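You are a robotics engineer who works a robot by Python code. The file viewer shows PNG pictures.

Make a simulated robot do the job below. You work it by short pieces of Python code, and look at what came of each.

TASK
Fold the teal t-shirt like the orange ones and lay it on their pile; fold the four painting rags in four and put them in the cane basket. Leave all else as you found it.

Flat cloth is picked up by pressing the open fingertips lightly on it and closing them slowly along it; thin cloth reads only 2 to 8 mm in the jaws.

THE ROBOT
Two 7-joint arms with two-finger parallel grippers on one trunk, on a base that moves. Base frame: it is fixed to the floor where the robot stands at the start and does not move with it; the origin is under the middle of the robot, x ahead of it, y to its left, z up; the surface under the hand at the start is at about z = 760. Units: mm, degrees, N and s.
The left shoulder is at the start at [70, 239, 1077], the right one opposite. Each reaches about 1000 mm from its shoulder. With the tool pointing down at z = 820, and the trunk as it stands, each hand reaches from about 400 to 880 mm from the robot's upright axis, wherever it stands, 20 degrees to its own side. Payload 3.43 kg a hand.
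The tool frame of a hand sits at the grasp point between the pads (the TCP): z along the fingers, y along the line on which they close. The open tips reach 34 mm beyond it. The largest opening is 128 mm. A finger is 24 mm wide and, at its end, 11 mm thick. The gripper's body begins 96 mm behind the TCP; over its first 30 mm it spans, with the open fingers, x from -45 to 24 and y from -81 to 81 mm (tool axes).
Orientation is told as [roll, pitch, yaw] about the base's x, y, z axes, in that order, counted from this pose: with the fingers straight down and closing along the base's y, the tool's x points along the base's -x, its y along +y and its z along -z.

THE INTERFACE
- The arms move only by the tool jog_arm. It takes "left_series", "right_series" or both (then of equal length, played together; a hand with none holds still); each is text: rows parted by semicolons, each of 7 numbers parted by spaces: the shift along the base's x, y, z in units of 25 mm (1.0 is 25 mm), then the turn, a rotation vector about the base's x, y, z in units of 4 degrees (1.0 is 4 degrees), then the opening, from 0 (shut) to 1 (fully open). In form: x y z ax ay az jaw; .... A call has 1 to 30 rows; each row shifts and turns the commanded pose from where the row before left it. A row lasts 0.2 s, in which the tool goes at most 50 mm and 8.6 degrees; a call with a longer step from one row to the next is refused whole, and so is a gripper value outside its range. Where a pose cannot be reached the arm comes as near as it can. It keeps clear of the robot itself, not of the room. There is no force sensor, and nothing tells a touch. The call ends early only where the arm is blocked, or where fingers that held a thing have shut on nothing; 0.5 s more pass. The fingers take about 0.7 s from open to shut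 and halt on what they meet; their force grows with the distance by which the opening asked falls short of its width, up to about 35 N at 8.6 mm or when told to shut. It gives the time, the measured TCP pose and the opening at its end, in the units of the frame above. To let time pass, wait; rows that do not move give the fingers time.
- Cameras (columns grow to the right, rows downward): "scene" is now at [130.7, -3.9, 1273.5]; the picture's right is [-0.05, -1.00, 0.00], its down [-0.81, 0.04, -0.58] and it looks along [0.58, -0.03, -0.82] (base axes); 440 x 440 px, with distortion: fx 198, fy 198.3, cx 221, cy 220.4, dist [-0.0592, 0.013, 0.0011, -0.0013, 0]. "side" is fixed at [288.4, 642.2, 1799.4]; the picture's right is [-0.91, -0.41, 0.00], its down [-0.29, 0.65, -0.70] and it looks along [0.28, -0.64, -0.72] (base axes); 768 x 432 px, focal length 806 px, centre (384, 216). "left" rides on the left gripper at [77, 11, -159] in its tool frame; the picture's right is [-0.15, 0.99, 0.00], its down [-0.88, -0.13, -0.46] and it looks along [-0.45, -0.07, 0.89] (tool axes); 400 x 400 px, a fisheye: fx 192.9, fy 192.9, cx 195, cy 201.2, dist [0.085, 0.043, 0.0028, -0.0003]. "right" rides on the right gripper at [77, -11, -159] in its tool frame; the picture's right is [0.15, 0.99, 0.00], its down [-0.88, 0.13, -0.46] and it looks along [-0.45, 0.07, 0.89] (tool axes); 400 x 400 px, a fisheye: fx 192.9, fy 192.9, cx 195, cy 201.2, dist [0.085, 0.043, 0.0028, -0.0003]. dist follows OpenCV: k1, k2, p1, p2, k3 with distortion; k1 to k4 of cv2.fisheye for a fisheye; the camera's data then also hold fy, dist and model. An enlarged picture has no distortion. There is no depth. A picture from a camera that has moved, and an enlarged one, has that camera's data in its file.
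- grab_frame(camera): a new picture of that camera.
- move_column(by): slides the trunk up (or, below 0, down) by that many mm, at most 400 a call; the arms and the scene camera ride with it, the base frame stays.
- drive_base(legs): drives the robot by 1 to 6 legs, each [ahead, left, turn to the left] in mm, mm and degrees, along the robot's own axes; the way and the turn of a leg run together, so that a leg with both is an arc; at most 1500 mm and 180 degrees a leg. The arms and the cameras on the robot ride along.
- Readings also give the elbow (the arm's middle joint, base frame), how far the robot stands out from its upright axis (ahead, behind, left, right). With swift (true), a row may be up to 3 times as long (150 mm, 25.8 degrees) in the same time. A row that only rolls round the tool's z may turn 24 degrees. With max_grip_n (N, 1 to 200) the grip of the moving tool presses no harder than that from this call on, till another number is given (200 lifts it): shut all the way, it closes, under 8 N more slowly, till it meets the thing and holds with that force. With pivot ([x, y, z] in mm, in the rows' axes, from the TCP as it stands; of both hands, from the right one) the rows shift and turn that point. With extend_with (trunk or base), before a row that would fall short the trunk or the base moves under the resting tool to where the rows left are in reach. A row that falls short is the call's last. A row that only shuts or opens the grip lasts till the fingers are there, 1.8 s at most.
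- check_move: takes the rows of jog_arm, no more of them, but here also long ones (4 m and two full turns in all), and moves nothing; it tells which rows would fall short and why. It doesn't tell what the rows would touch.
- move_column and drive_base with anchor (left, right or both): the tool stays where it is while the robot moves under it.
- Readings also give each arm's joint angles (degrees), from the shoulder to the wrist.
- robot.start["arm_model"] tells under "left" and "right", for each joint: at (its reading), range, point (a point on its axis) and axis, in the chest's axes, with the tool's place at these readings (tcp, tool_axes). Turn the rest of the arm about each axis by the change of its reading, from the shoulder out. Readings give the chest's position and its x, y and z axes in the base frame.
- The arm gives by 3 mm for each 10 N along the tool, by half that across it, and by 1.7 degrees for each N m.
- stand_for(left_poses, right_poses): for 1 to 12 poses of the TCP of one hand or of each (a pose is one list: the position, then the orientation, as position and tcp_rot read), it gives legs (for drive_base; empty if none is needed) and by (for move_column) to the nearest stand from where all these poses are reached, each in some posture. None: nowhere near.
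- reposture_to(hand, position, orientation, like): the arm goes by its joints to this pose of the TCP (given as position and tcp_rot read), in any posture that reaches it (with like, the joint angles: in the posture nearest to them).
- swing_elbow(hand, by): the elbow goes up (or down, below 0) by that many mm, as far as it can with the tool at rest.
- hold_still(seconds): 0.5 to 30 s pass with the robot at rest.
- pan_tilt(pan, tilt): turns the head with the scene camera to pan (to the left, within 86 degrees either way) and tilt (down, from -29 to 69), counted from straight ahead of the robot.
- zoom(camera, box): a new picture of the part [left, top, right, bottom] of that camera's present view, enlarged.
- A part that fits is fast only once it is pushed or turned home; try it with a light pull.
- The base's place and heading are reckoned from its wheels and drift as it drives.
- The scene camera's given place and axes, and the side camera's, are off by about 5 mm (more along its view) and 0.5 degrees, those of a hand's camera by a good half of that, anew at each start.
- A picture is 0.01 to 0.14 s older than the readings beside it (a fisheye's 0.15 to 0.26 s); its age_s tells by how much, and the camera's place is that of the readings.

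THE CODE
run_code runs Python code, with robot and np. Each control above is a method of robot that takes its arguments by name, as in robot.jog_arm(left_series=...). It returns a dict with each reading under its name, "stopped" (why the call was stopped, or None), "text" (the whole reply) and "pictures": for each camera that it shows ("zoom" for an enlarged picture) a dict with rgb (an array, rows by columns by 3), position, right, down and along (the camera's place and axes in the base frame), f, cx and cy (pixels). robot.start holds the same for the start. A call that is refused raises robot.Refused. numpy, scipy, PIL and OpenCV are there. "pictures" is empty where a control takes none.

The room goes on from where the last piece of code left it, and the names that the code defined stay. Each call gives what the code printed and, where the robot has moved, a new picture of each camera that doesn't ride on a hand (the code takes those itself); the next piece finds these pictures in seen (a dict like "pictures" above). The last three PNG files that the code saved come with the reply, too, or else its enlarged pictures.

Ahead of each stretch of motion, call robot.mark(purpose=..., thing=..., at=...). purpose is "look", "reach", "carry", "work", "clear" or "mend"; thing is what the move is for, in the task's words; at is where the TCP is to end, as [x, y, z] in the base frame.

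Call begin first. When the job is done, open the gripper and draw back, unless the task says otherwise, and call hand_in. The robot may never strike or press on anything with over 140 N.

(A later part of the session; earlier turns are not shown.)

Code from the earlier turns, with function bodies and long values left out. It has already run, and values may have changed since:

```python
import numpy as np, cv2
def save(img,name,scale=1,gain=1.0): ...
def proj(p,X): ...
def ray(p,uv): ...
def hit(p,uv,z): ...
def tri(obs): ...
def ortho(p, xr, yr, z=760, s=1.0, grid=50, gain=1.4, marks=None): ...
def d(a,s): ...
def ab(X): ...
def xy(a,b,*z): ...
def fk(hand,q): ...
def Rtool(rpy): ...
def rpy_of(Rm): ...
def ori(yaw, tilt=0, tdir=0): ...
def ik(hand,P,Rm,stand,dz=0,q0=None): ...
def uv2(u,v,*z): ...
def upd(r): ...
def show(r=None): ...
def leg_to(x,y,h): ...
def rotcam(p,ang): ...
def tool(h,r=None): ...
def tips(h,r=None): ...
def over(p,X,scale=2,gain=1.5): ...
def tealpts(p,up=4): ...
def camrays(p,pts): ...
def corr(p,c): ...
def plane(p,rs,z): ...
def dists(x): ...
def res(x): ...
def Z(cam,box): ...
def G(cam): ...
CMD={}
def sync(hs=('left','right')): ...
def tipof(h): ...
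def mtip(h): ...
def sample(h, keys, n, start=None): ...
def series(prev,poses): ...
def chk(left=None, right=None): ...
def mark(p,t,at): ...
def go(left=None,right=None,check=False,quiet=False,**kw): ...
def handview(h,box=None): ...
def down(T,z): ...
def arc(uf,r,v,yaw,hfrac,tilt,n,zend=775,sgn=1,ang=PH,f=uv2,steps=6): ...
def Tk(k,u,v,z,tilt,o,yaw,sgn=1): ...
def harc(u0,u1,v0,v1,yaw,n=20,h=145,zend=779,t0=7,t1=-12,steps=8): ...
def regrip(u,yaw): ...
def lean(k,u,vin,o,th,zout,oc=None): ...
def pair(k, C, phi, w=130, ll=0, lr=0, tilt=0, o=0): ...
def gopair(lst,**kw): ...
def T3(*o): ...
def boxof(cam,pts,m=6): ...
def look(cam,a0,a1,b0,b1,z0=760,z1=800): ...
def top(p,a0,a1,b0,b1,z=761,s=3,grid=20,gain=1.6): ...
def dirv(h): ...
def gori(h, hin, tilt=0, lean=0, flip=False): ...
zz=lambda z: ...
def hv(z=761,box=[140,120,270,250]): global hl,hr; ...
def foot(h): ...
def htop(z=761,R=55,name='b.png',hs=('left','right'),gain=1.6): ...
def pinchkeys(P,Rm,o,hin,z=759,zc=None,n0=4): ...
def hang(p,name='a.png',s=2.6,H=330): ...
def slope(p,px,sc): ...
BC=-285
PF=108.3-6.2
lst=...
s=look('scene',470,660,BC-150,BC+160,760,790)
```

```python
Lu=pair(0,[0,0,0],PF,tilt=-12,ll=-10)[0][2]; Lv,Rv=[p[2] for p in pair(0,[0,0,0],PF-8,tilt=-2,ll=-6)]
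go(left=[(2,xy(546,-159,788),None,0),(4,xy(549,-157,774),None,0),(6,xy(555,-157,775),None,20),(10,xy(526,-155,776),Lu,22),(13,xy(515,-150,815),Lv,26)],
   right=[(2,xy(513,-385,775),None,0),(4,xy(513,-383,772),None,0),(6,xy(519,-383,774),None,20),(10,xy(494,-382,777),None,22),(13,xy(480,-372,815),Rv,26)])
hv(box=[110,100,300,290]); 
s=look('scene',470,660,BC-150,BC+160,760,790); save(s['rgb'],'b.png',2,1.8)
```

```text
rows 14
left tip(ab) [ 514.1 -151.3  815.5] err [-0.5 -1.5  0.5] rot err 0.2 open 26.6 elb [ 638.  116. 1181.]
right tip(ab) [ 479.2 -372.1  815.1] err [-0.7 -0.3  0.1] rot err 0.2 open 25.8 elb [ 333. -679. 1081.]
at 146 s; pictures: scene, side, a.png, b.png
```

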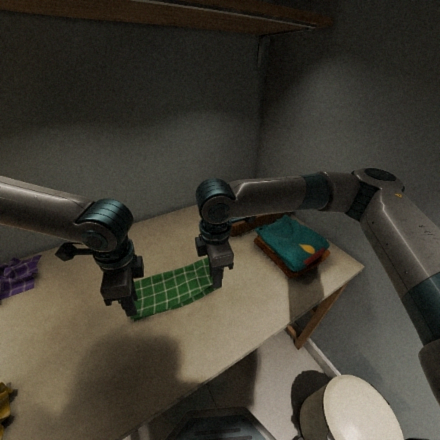

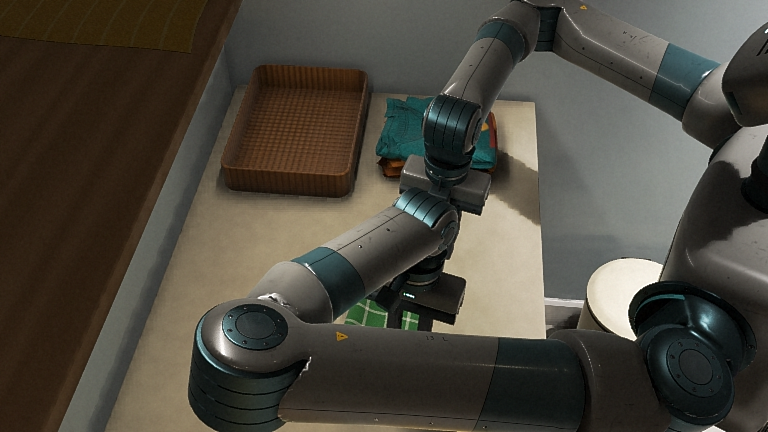

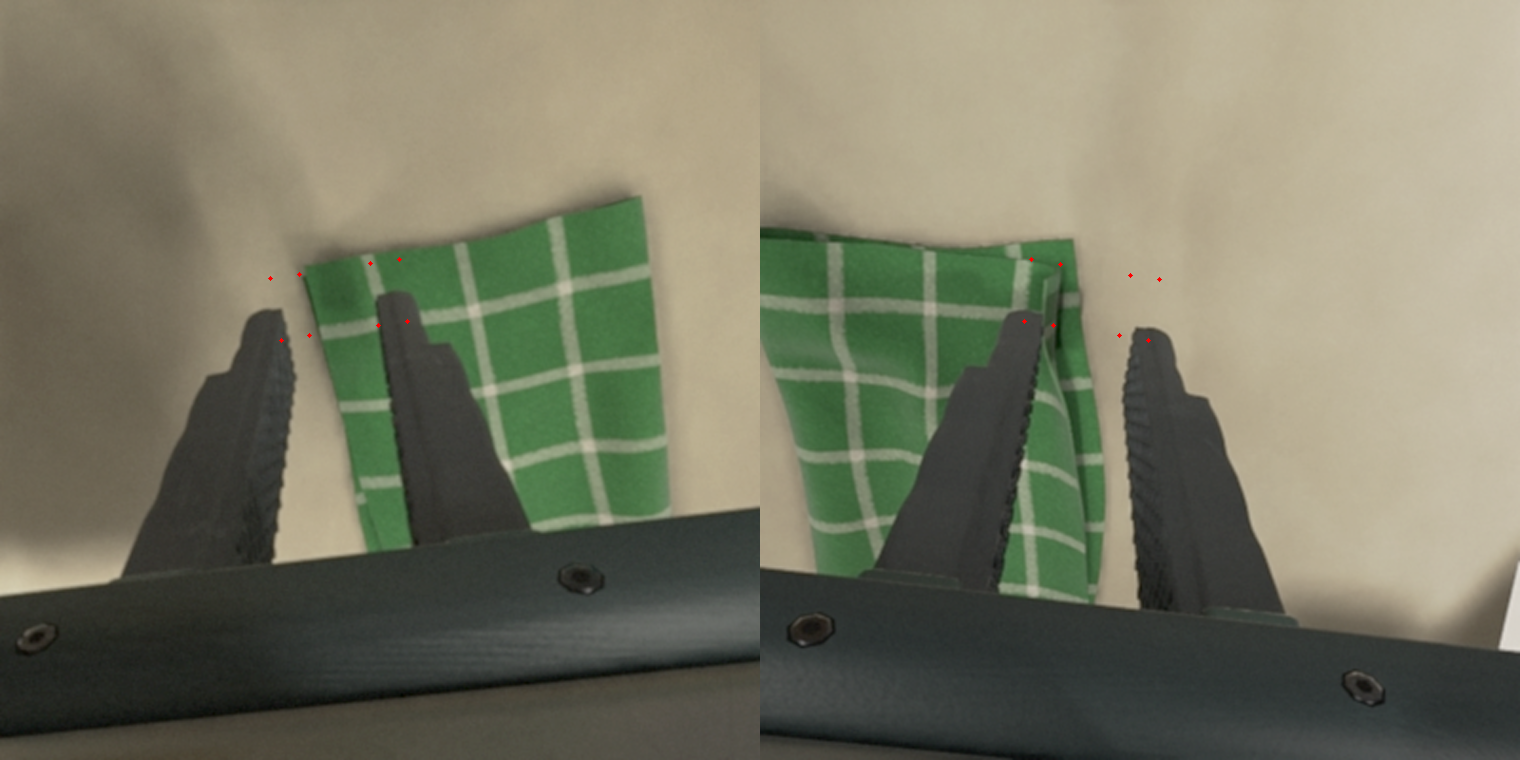

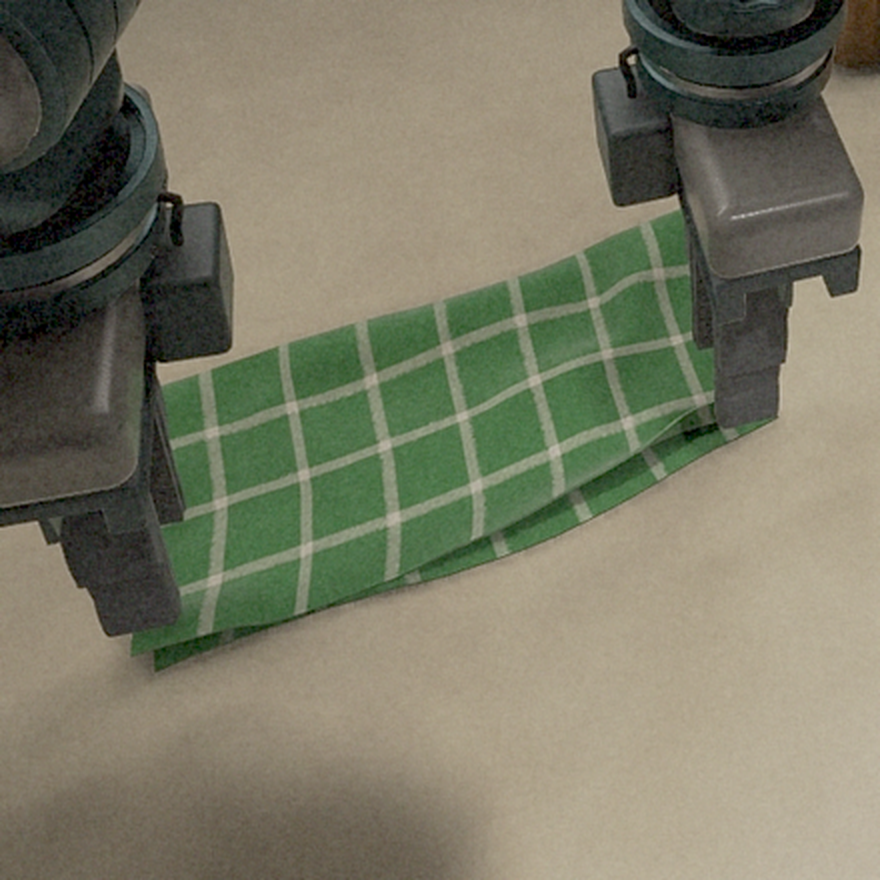

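```python
hr=Z('right',[140,140,230,260]); hl=Z('left',[150,130,290,270])
save(hr['rgb'],'a.png',2,1.6)
save(np.hstack([top(hl,480,660,-260,-110,z=764,s=4,grid=10),top(Z('right',[90,140,230,280]),460,640,-430,-280,z=764,s=4,grid=10)]),'b.png')
save(top(s,460,660,-420,-120,z=764,s=3.5),'c.png')
```

```text
at 146 s; pictures: a.png, b.png, c.png
```

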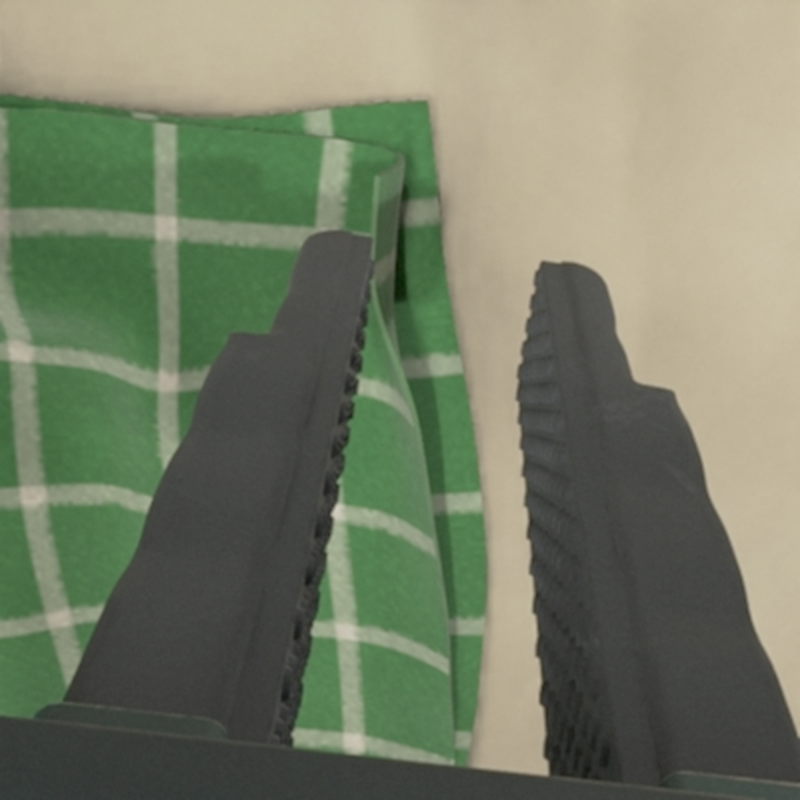

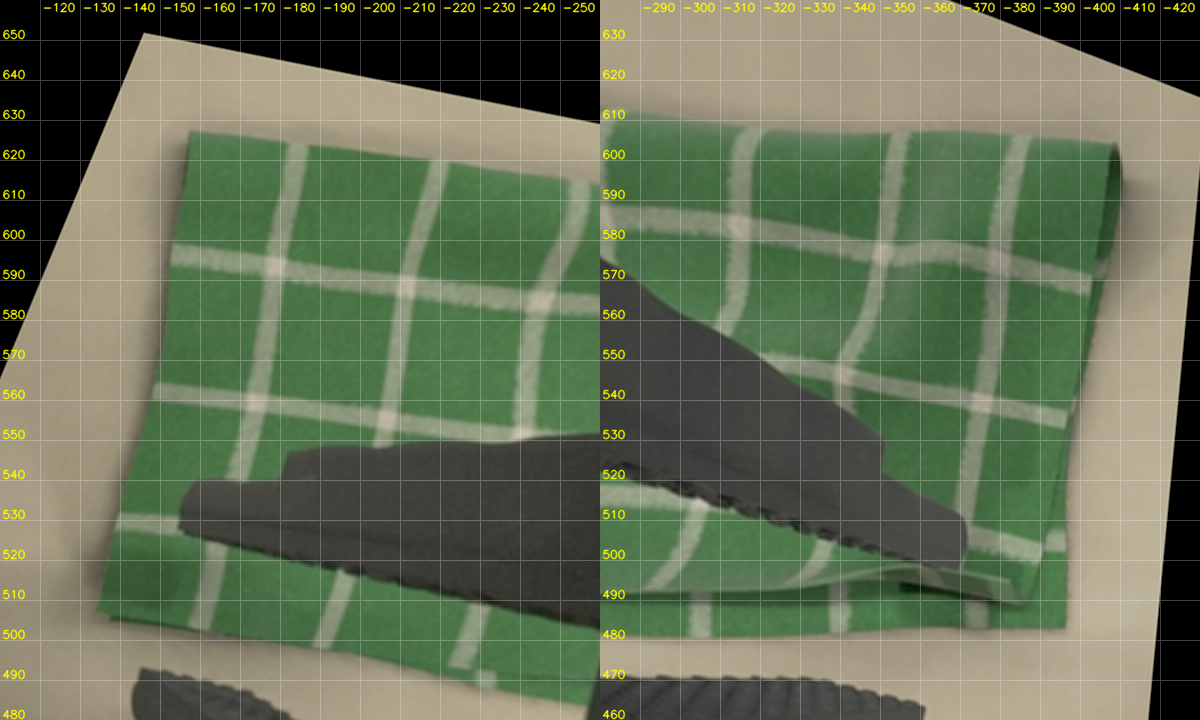

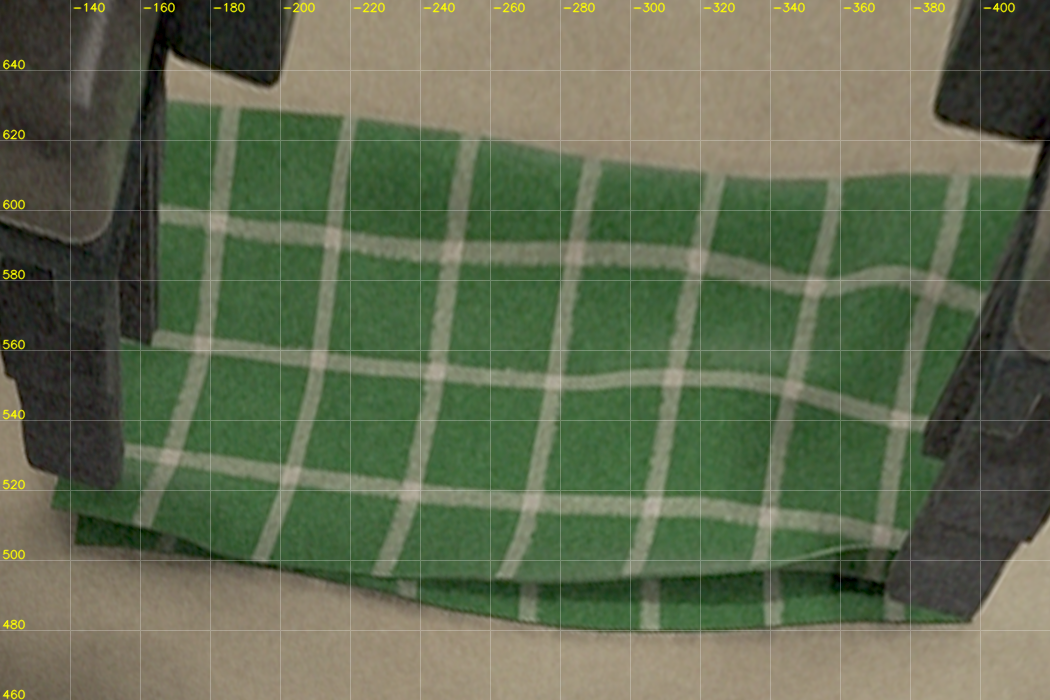

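```python
def tl(h,hin):
    Rm=tool(h)[1]; e=dirv(hin); n=dirv(hin+90); return 'tilt %.1f lean %.1f'%(np.degrees(np.arcsin(Rm[:,2]@e)),np.degrees(np.arcsin(Rm[:,2]@n)))
def gori2(h,hin,tilt=0,lean=0):
    # for a pair whose cloth lies to the right (hin near -90): same yaws as for cloth to the left
    return gori(h,hin+180,-tilt,lean)
HI=-99
mark('reach','green painting rag',xy(564,-160,760))
go(left=[(7,xy(590,-140,825),gori2('left',HI+35,0,3),36),(12,xy(611,-168.5,785),gori2('left',HI,2.5,4),36)],
   right=[(7,xy(490,-240,825),gori2('right',HI+35,0,3),36),(12,xy(518,-151,785),gori2('right',HI,2.5,4),36)])
print(tl('left',HI),tl('right',HI))
hv(); htop(z=762)
```

```text
left tip(ab) [ 611.  -169.6  784.9] err [ 0.4 -1.1 -0.1] rot err 0.3 open 34.2 elb [ 633.  169. 1131.]
right tip(ab) [ 517.9 -151.4  784.2] err [ 0.  -0.4 -0.8] rot err 0.2 open 34.8 elb [ 435. -469. 1070.]
tilt 2.6 lean -4.2 tilt 2.4 lean 4.1
at 149 s; pictures: scene, side, a.png, b.png
```

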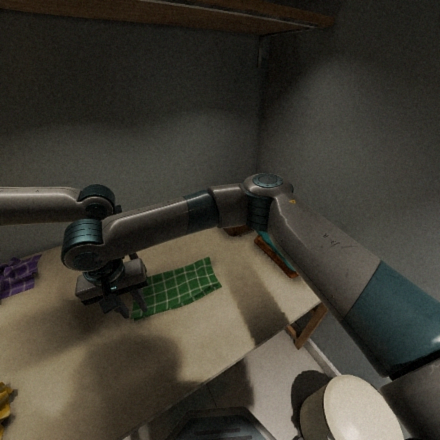

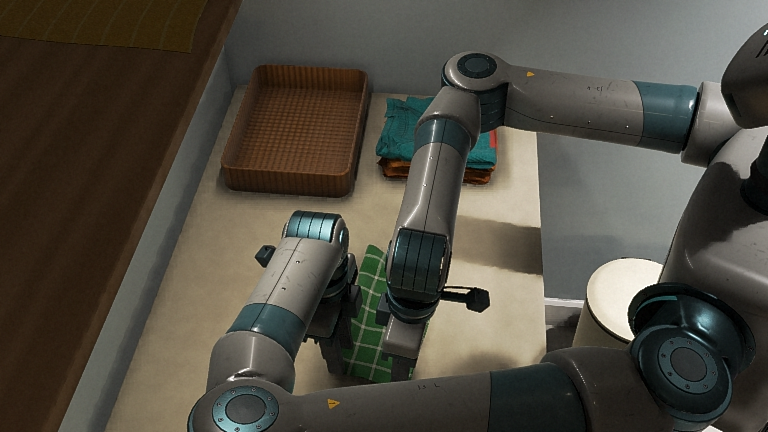

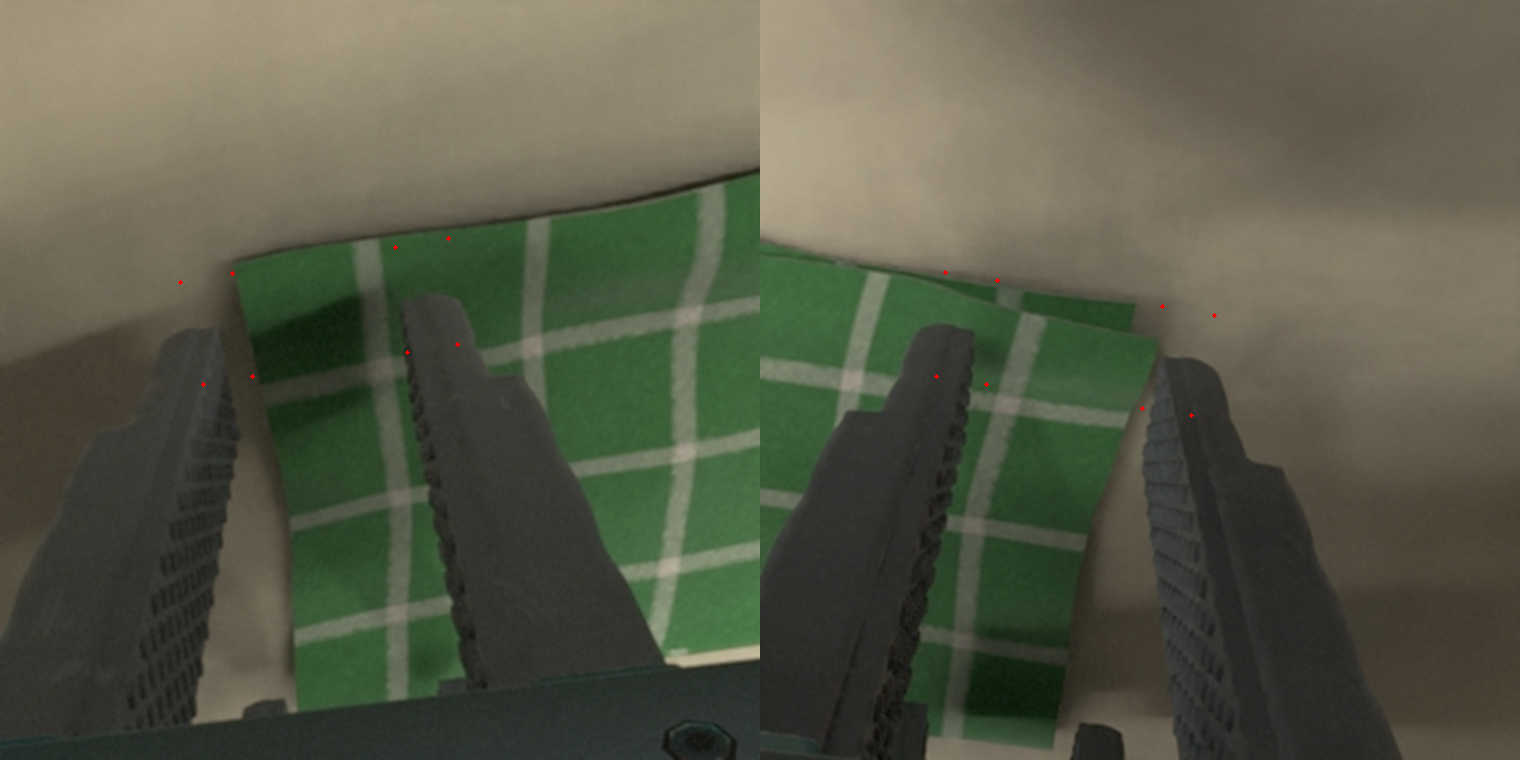

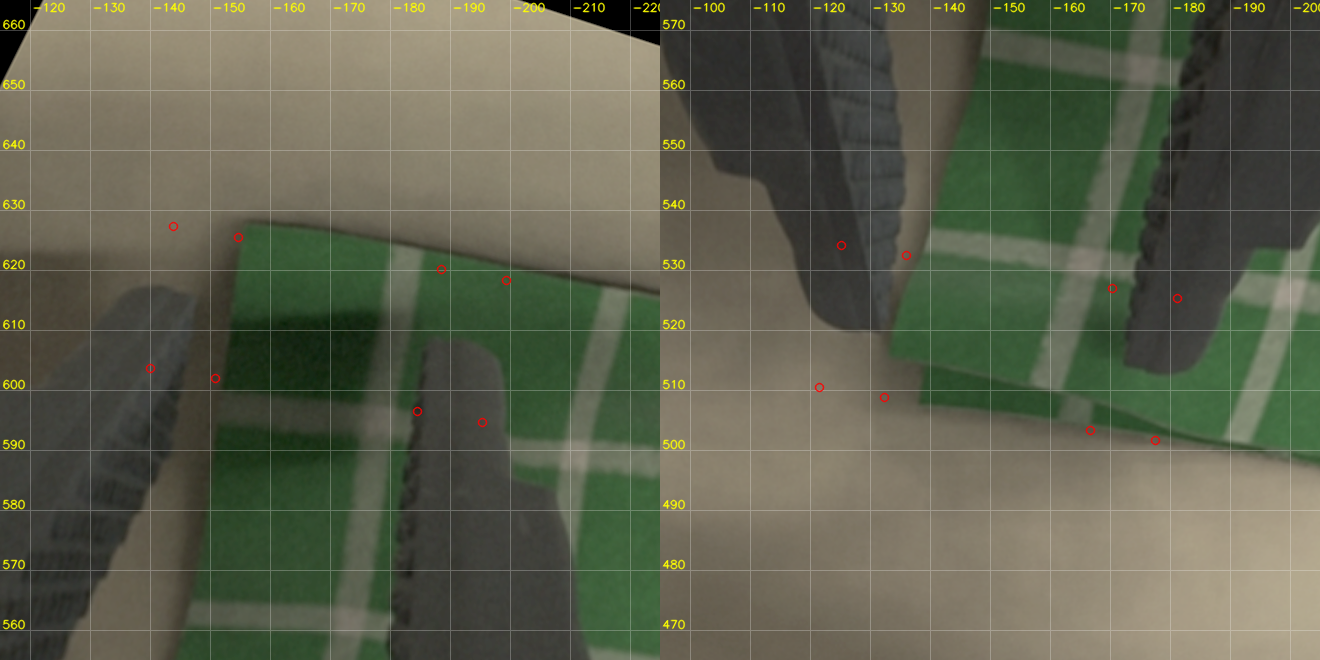

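```python
go(left=pinchkeys(xy(612,-165.5),None,36,HI,z=759.3),right=pinchkeys(xy(521,-151),None,36,HI,z=759.6))
hv(box=[155,135,255,235])
save(look('scene',490,640,-230,-120,760,800)['rgb'],'b.png',2,1.8)
```

```text
left tip(ab) [ 609.3 -179.8  762.4] err [-0.5  0.4  3.1] rot err 0.1 open 6.8 elb [ 639.  155. 1118.]
right tip(ab) [ 519.  -164.4  762.4] err [-0.2  1.4  2.8] rot err 0.3 open 2.8 elb [ 432. -482. 1055.]
at 156 s; pictures: scene, side, a.png, b.png
```

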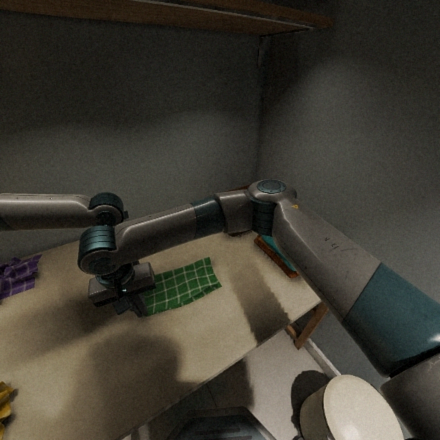

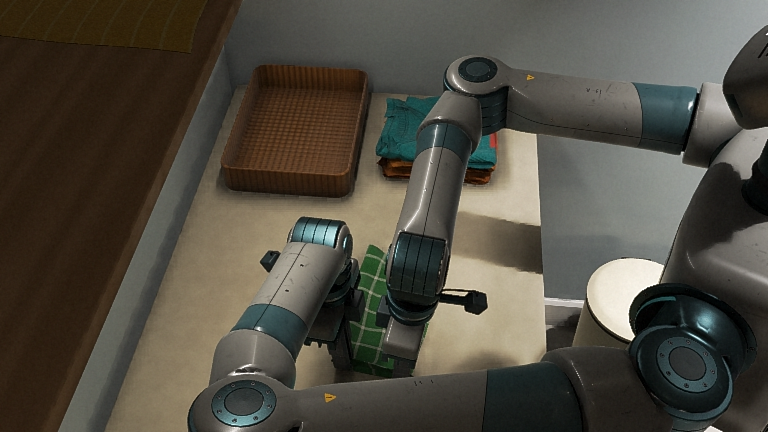

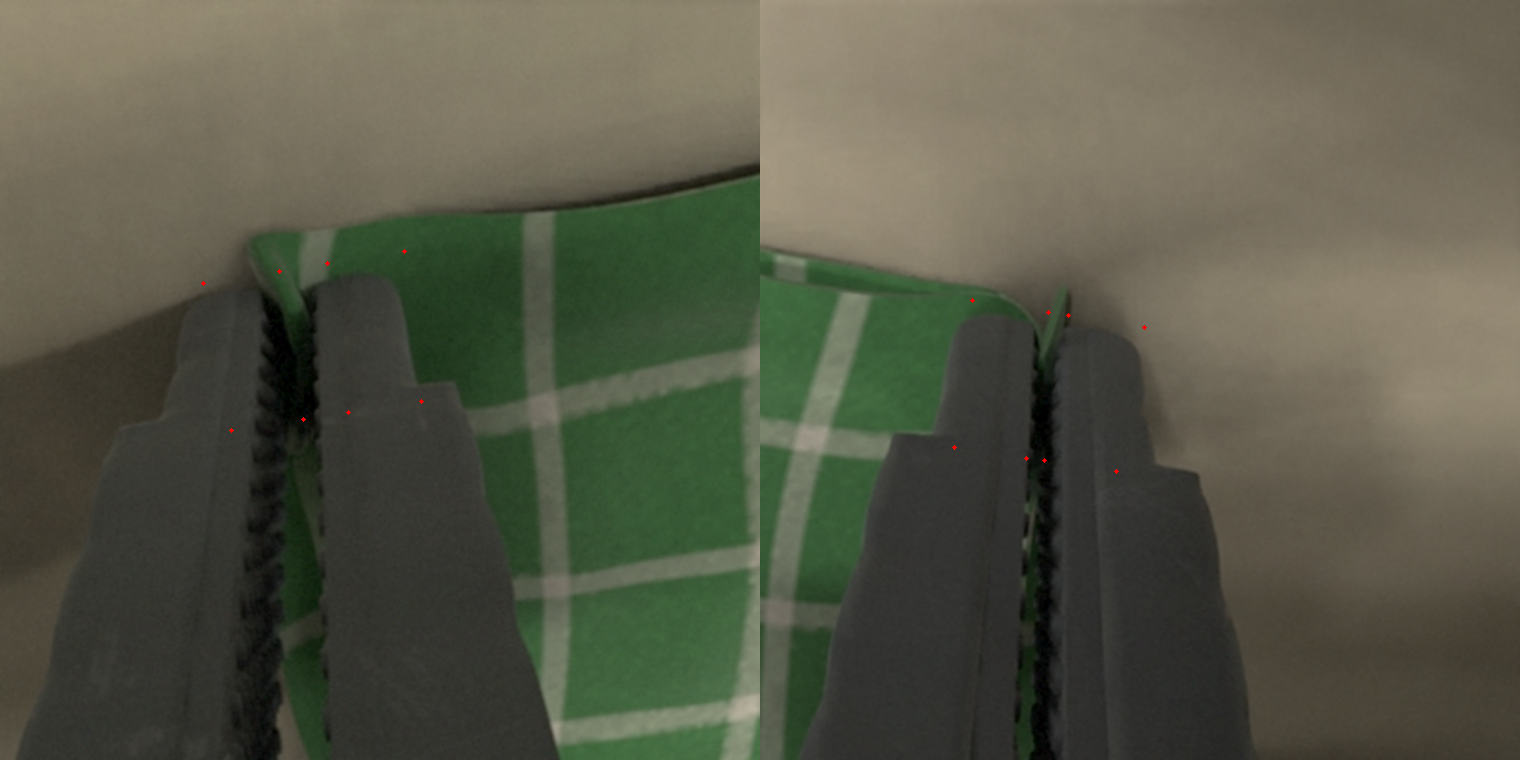

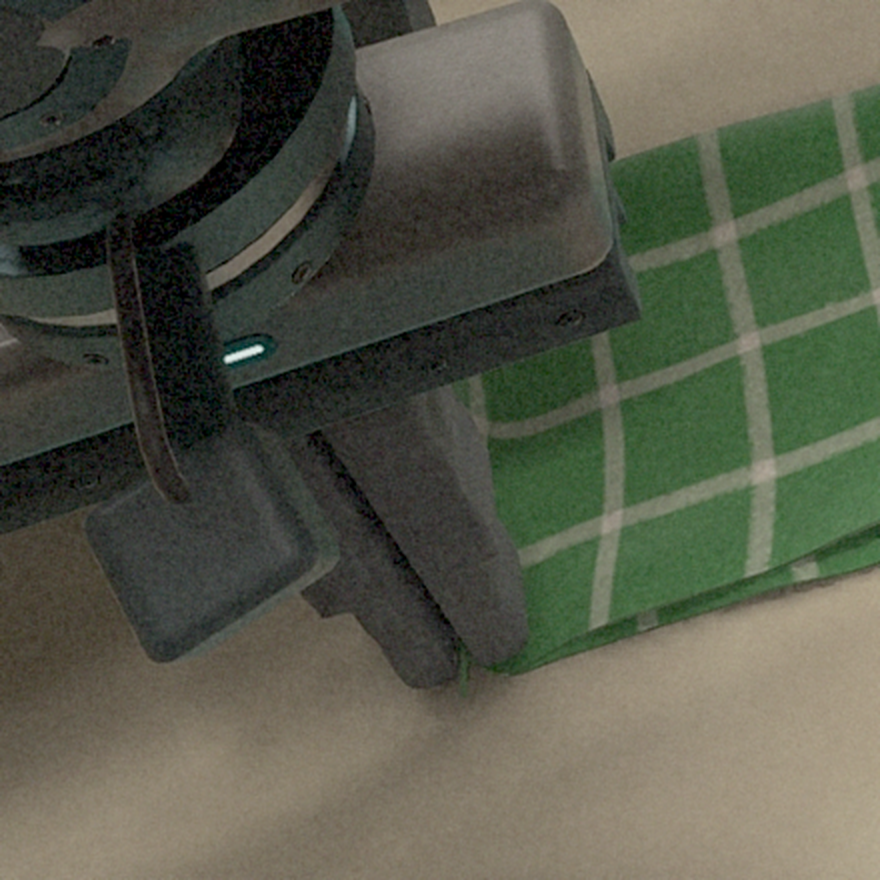

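```python
def foldkeys(h,P1,hin,t0,t1,lean,hfrac=0.8,n=14,steps=7,ofun=None,hin1=None):
    P0=tipof(h).copy(); P0[2]=762; r=np.linalg.norm((P1-P0)[:2])/2; ks=[]; hin1=hin if hin1 is None else hin1
    for i in range(1,steps+1):
        t=i/steps; a=np.pi*t; s=(1-np.cos(a))/2; P=P0+(P1-P0)*s; P[2]=762+hfrac*r*np.sin(a)+(P1[2]-762)*t
        ks.append((n*t,P,(ofun or gori2)(h,hin+(hin1-hin)*t,t0+(t1-t0)*t,lean),0))
    return ks
mark('work','green painting rag',xy(546,-372,774))
go(left=foldkeys('left',xy(592,-377,774),HI,2.5,-40,4,hin1=-97),right=foldkeys('right',xy(500,-366,774),HI,2.5,-40,4,hin1=-97))
hv(box=[130,110,280,260]); htop(z=764)
save(look('scene',470,640,-420,-240,760,800)['rgb'],'c.png',2,1.8)
```

```text
left tip(ab) [ 590.3 -378.9  775.1] err [-1.  -2.3  1.1] rot err 0.3 open 2.5 elb [ 565. -234. 1100.]
right tip(ab) [ 499.4 -367.6  775.4] err [-0.1 -1.7  1.4] rot err 0.4 open 2.8 elb [ 202. -756.  942.]
at 160 s; pictures: scene, side, a.png, b.png, c.png
```

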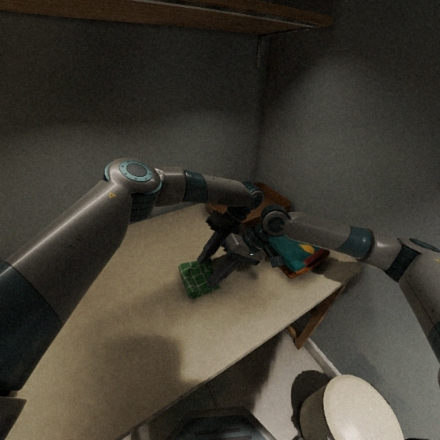

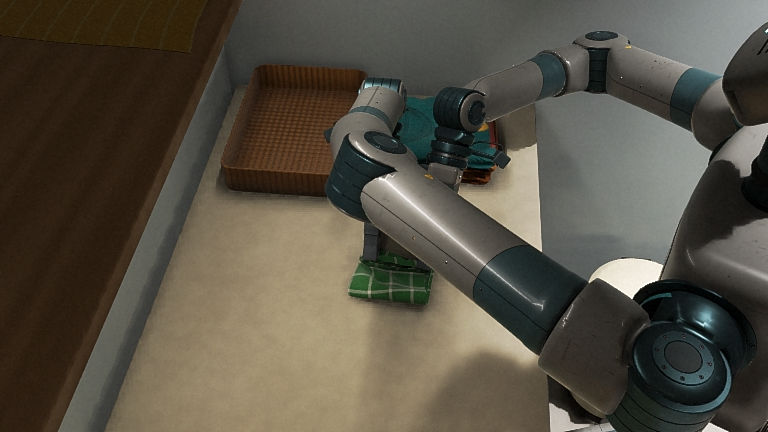

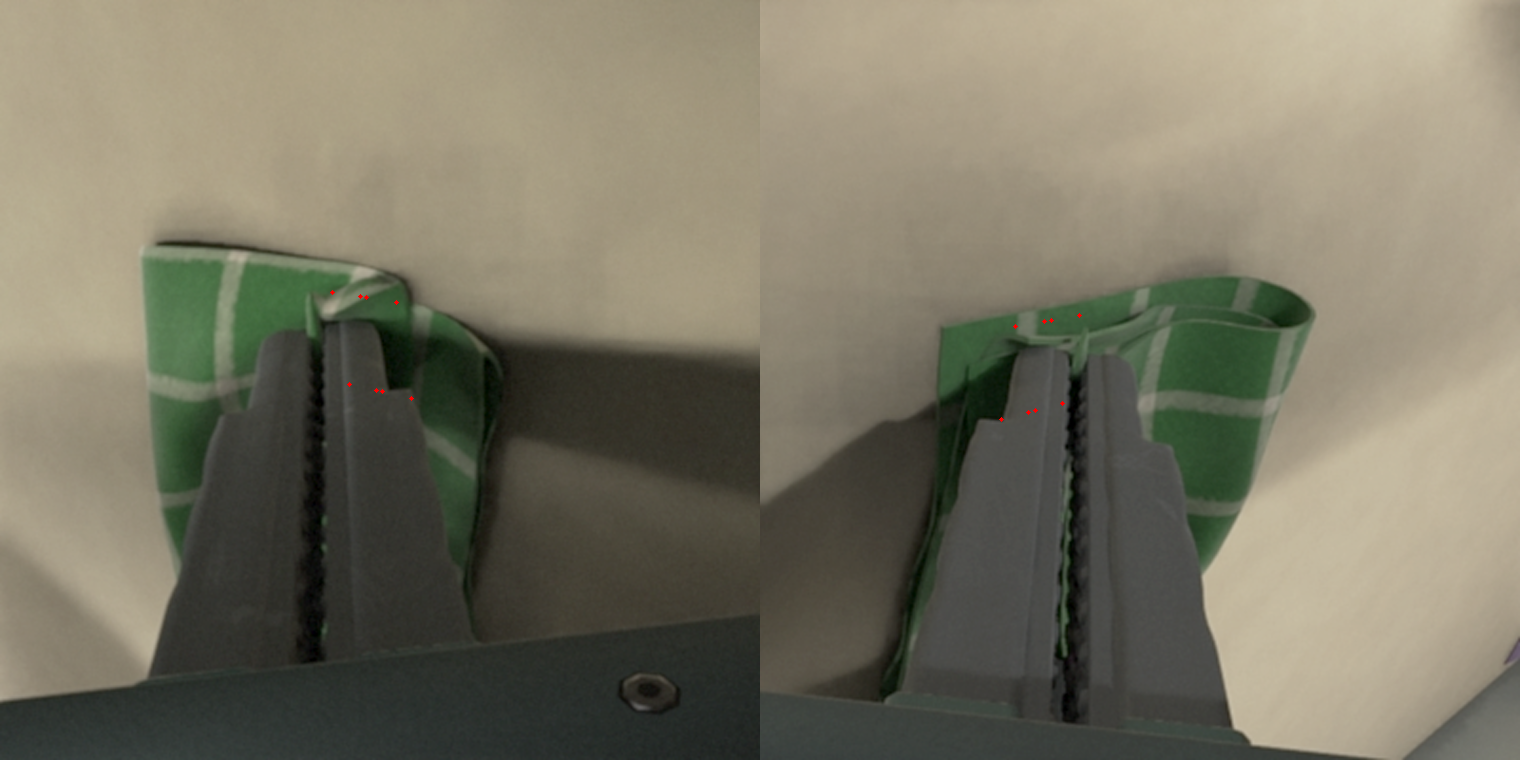

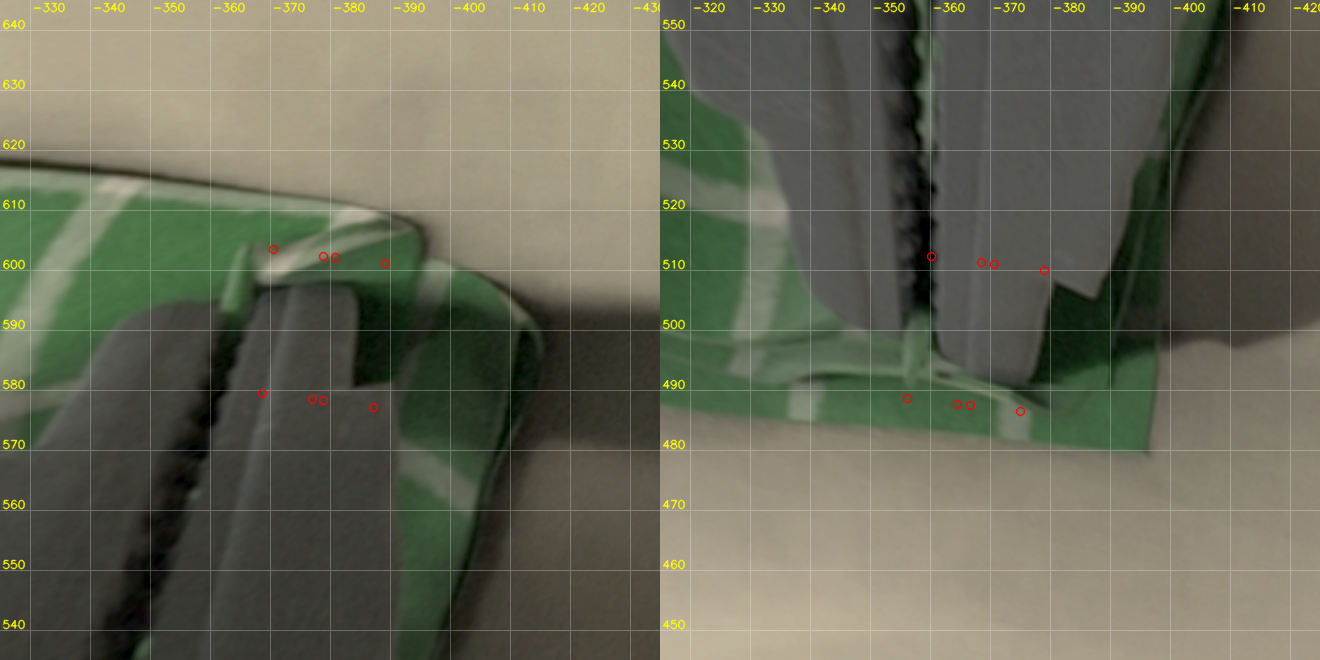

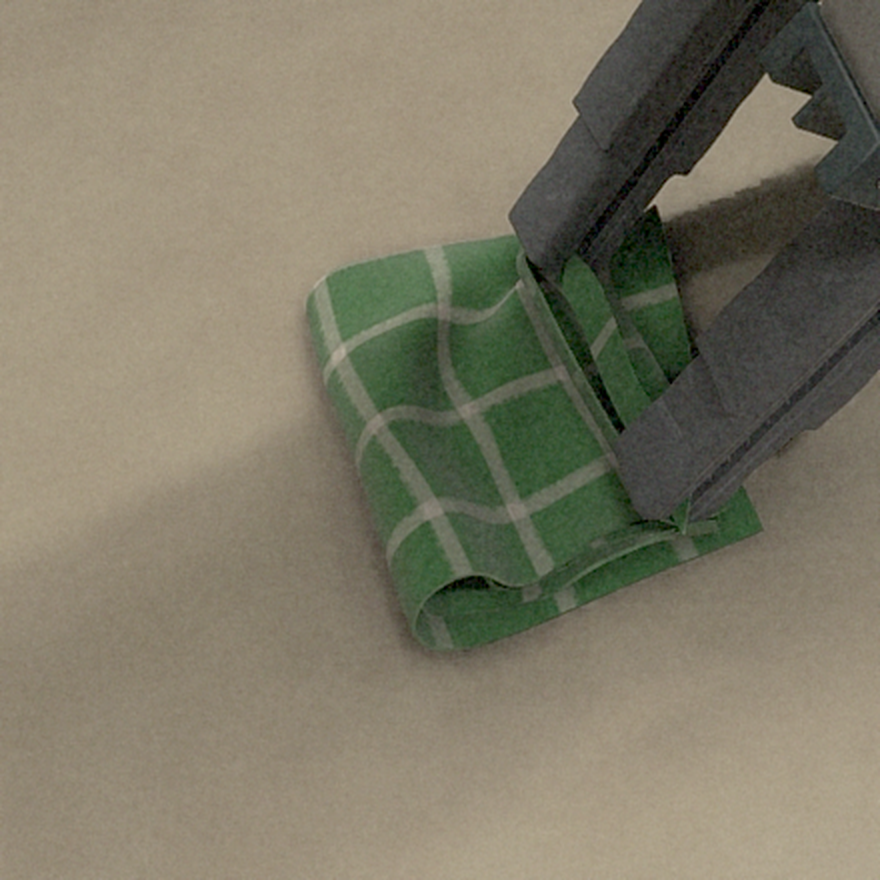

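```python
def relkeys(h,hin,lean,off=np.zeros(3),zs=768.5,back=-3,oend=38,ofun=None,t0=40):
    P0=tipof(h)+off; f=dirv(hin); of=ofun or gori2
    def K(k,s,z,tilt,o):
        t=np.radians(tilt); P=P0+f*(s+o/2*np.cos(t)); P[2]=z-o/2*np.sin(t); return (k,P,of(h,hin,-tilt,lean),o)
    return [(1,P0+zz(1),None,0),K(3,-15,790,t0-5,22),K(6,-22,777,14,28),K(8,-14,zs,2,30),K(12,16,zs,0,30),K(14,18,783,2,34),K(16,back,786,5,oend)]
mark('clear','green painting rag',xy(543,-390,786))
go(left=relkeys('left',-97,4,xy(-3,0,0)),right=relkeys('right',-97,4,xy(-4,0,0)))
hv(box=[130,110,280,260]); htop(z=765)
save(look('scene',470,640,-420,-240,760,800)['rgb'],'c.png',2,1.8)
```

```text
left tip(ab) [ 586.8 -394.9  784.7] err [ 0.4 -2.1  0.3] rot err 0.3 open 36.2 elb [ 637.  -91. 1136.]
right tip(ab) [ 493.8 -382.8  783.9] err [ 0.1 -1.  -0.4] rot err 0.3 open 38.8 elb [ 310. -700. 1035.]
at 164 s; pictures: scene, side, a.png, b.png, c.png
```

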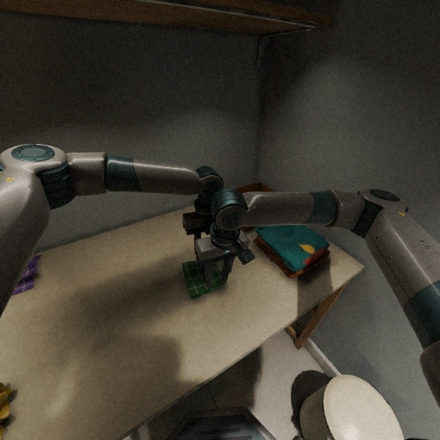

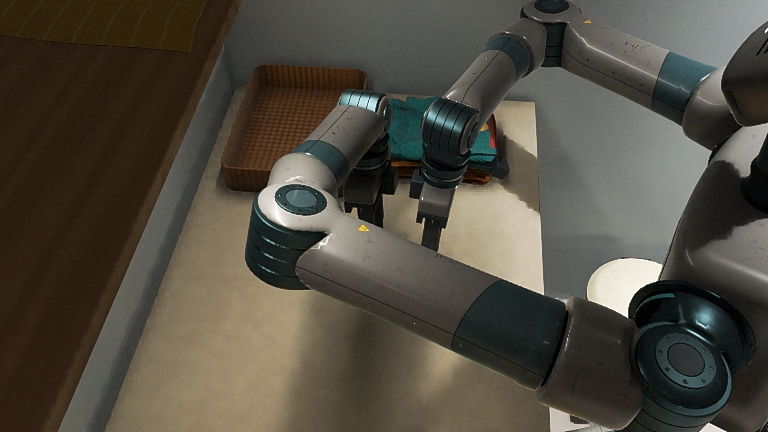

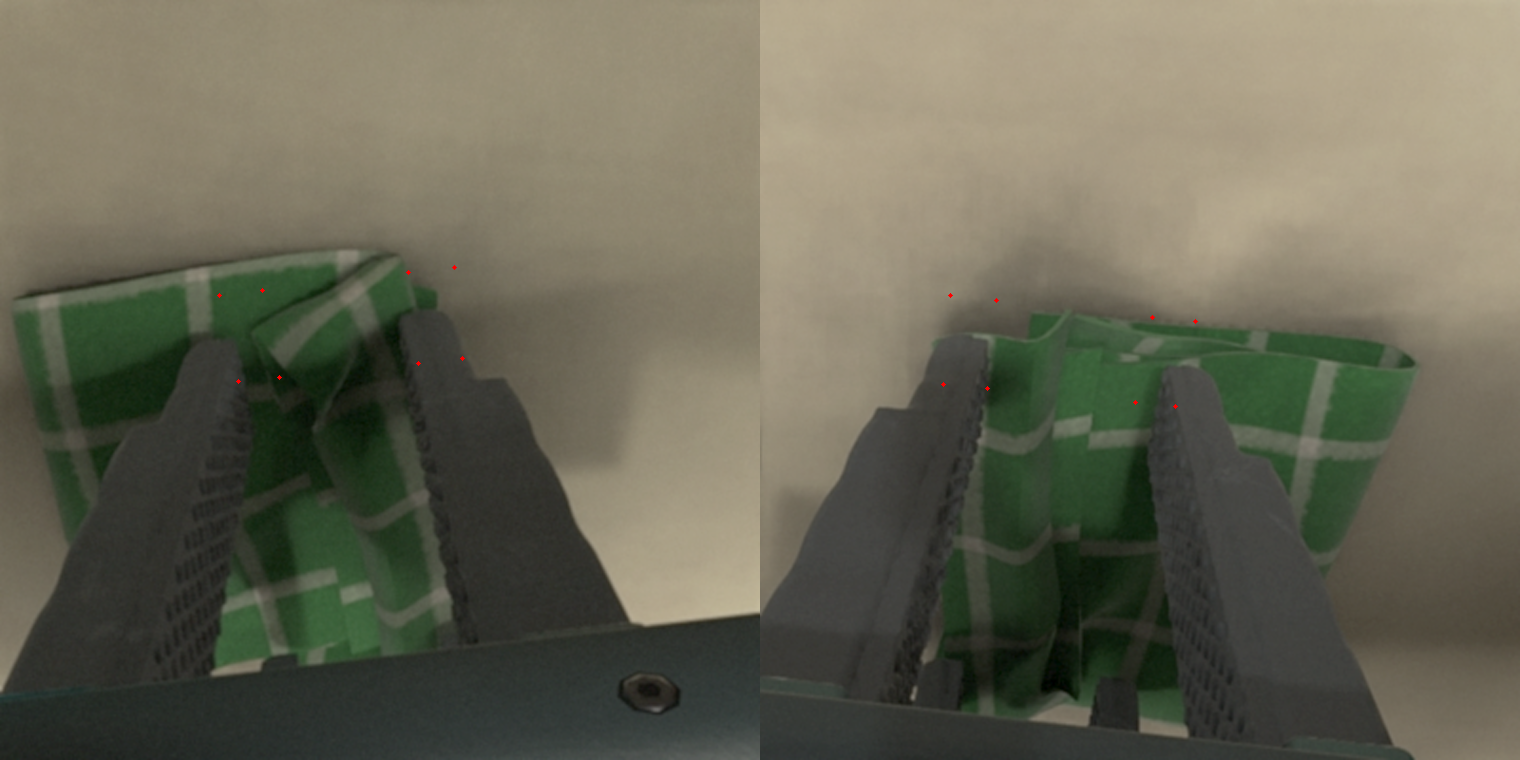

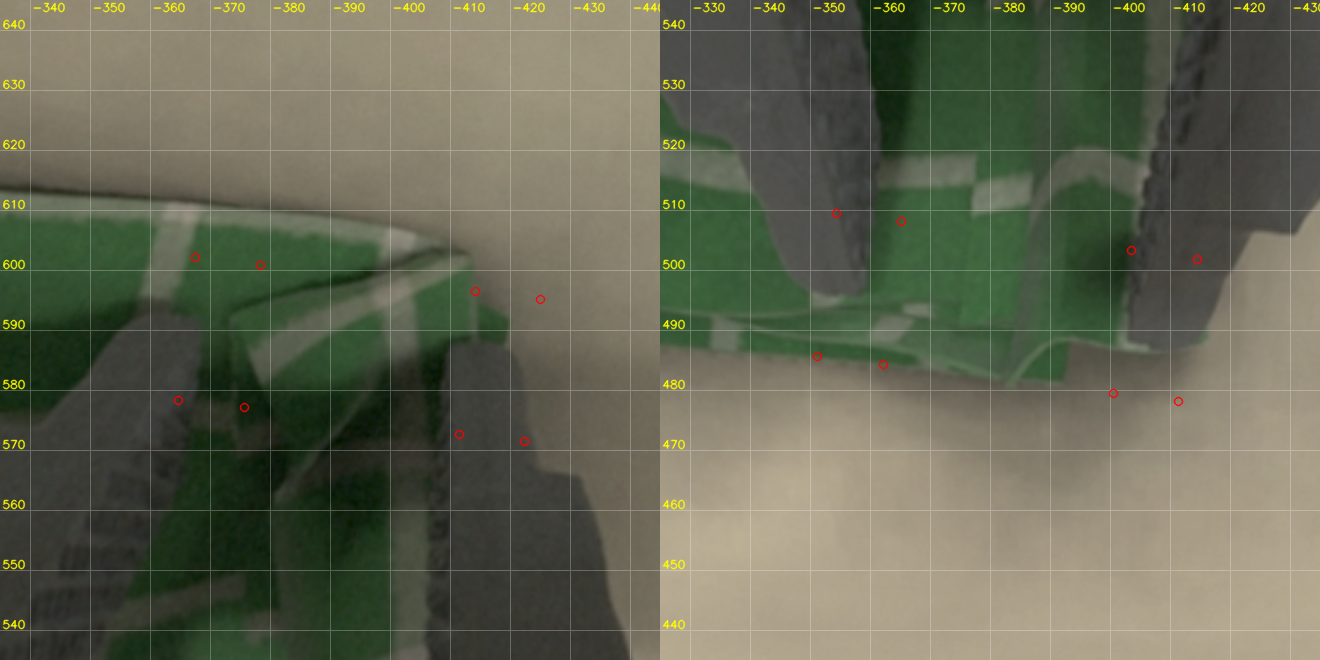

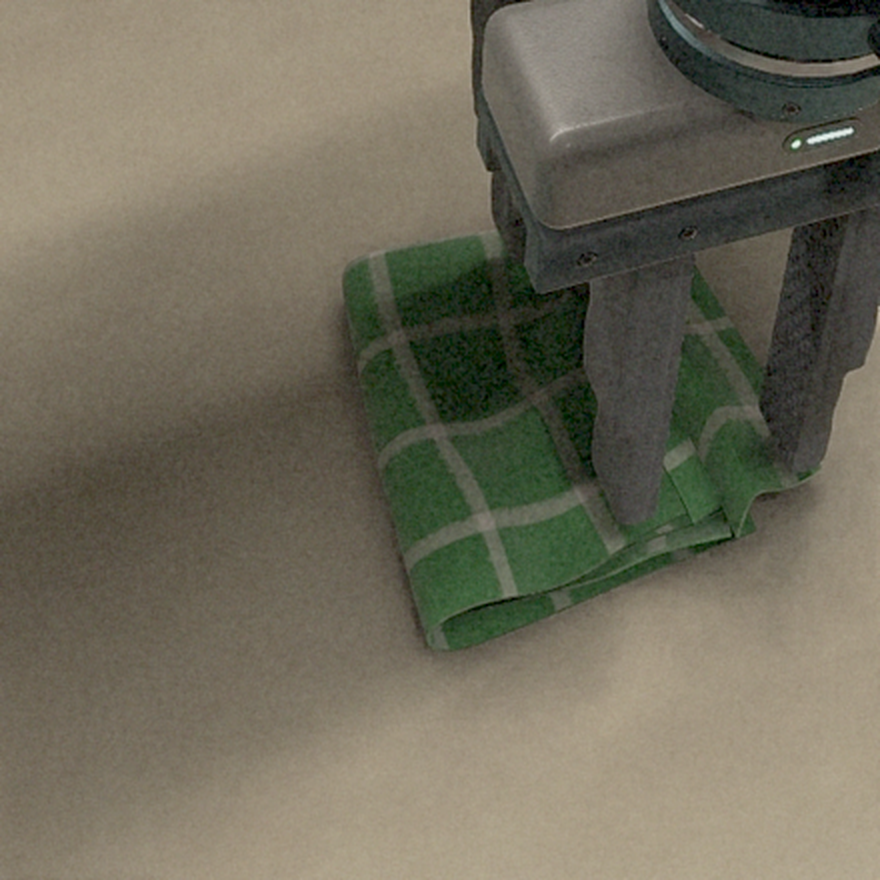

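```python
def spreadkeys(h,Ppin,hin,lean,o0,o1,zp,dz=1.5,k0=5,n=9,ofun=None):
    # Ppin: inner face of the pinning finger; the other finger moves along hin as the jaws open
    f=dirv(hin); of=ofun or gori2
    def K(k,o,z,dz_):
        t=np.arcsin(dz_/(o+11)); P=np.array([Ppin[0],Ppin[1],z])+f*o/2*np.cos(t)+zz(dz_*(o/2+11)/(o+11)); return (k,P,of(h,hin,np.degrees(t)*-1*-1*-1,lean),o)
    return K
# sign check: the pinning finger (behind) must be the lower one
K=spreadkeys('left',xy(591,-347),-97,4,8,95,762.5); k=K(1,8,762.5,1.5); print(k[2][:,2]@dirv(-97))
```

```text
-0.07875505659945978
at 164 s; pictures: none, as the robot has not moved
```

```python
def spK(h,Ppin,hin,lean,ofun=None):
    f=dirv(hin); of=ofun or gori2
    def K(k,o,z,dz_):
        t=np.arcsin(dz_/(o+11)); P=np.array([Ppin[0],Ppin[1],z])+f*o/2*np.cos(t)+zz(dz_*(o/2+11)/(o+11)); return (k,P,of(h,hin,np.degrees(t),lean),o)
    return K
def spread(K,zp,o0=12,o1=92):
    return [K(3,o0,795,1.8),K(5,o0,775,1.8),K(7,o0,zp,1.8),K(8,o0+1,zp,1.8),K(12,40,zp,1.5),K(18,o1,zp,0)]
mark('mend','green painting rag',xy(540,-390,763))
go(left=spread(spK('left',xy(591,-343),-97,4),762.3),right=spread(spK('right',xy(499,-343),-97,4),762.3))
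hv(box=[110,110,300,280]); htop(z=764,R=75)
save(look('scene',470,640,-460,-260,760,800)['rgb'],'c.png',2,1.8)
```

```text
left tip(ab) [ 585.3 -388.5  763.6] err [-0.1  0.1  1.3] rot err 0.2 open 92.2 elb [ 646.  -66. 1120.]
right tip(ab) [ 493.3 -386.7  763.7] err [-0.7  1.8  1.4] rot err 0.6 open 92.3 elb [ 321. -689. 1034.]
at 168 s; pictures: scene, side, a.png, b.png, c.png
```

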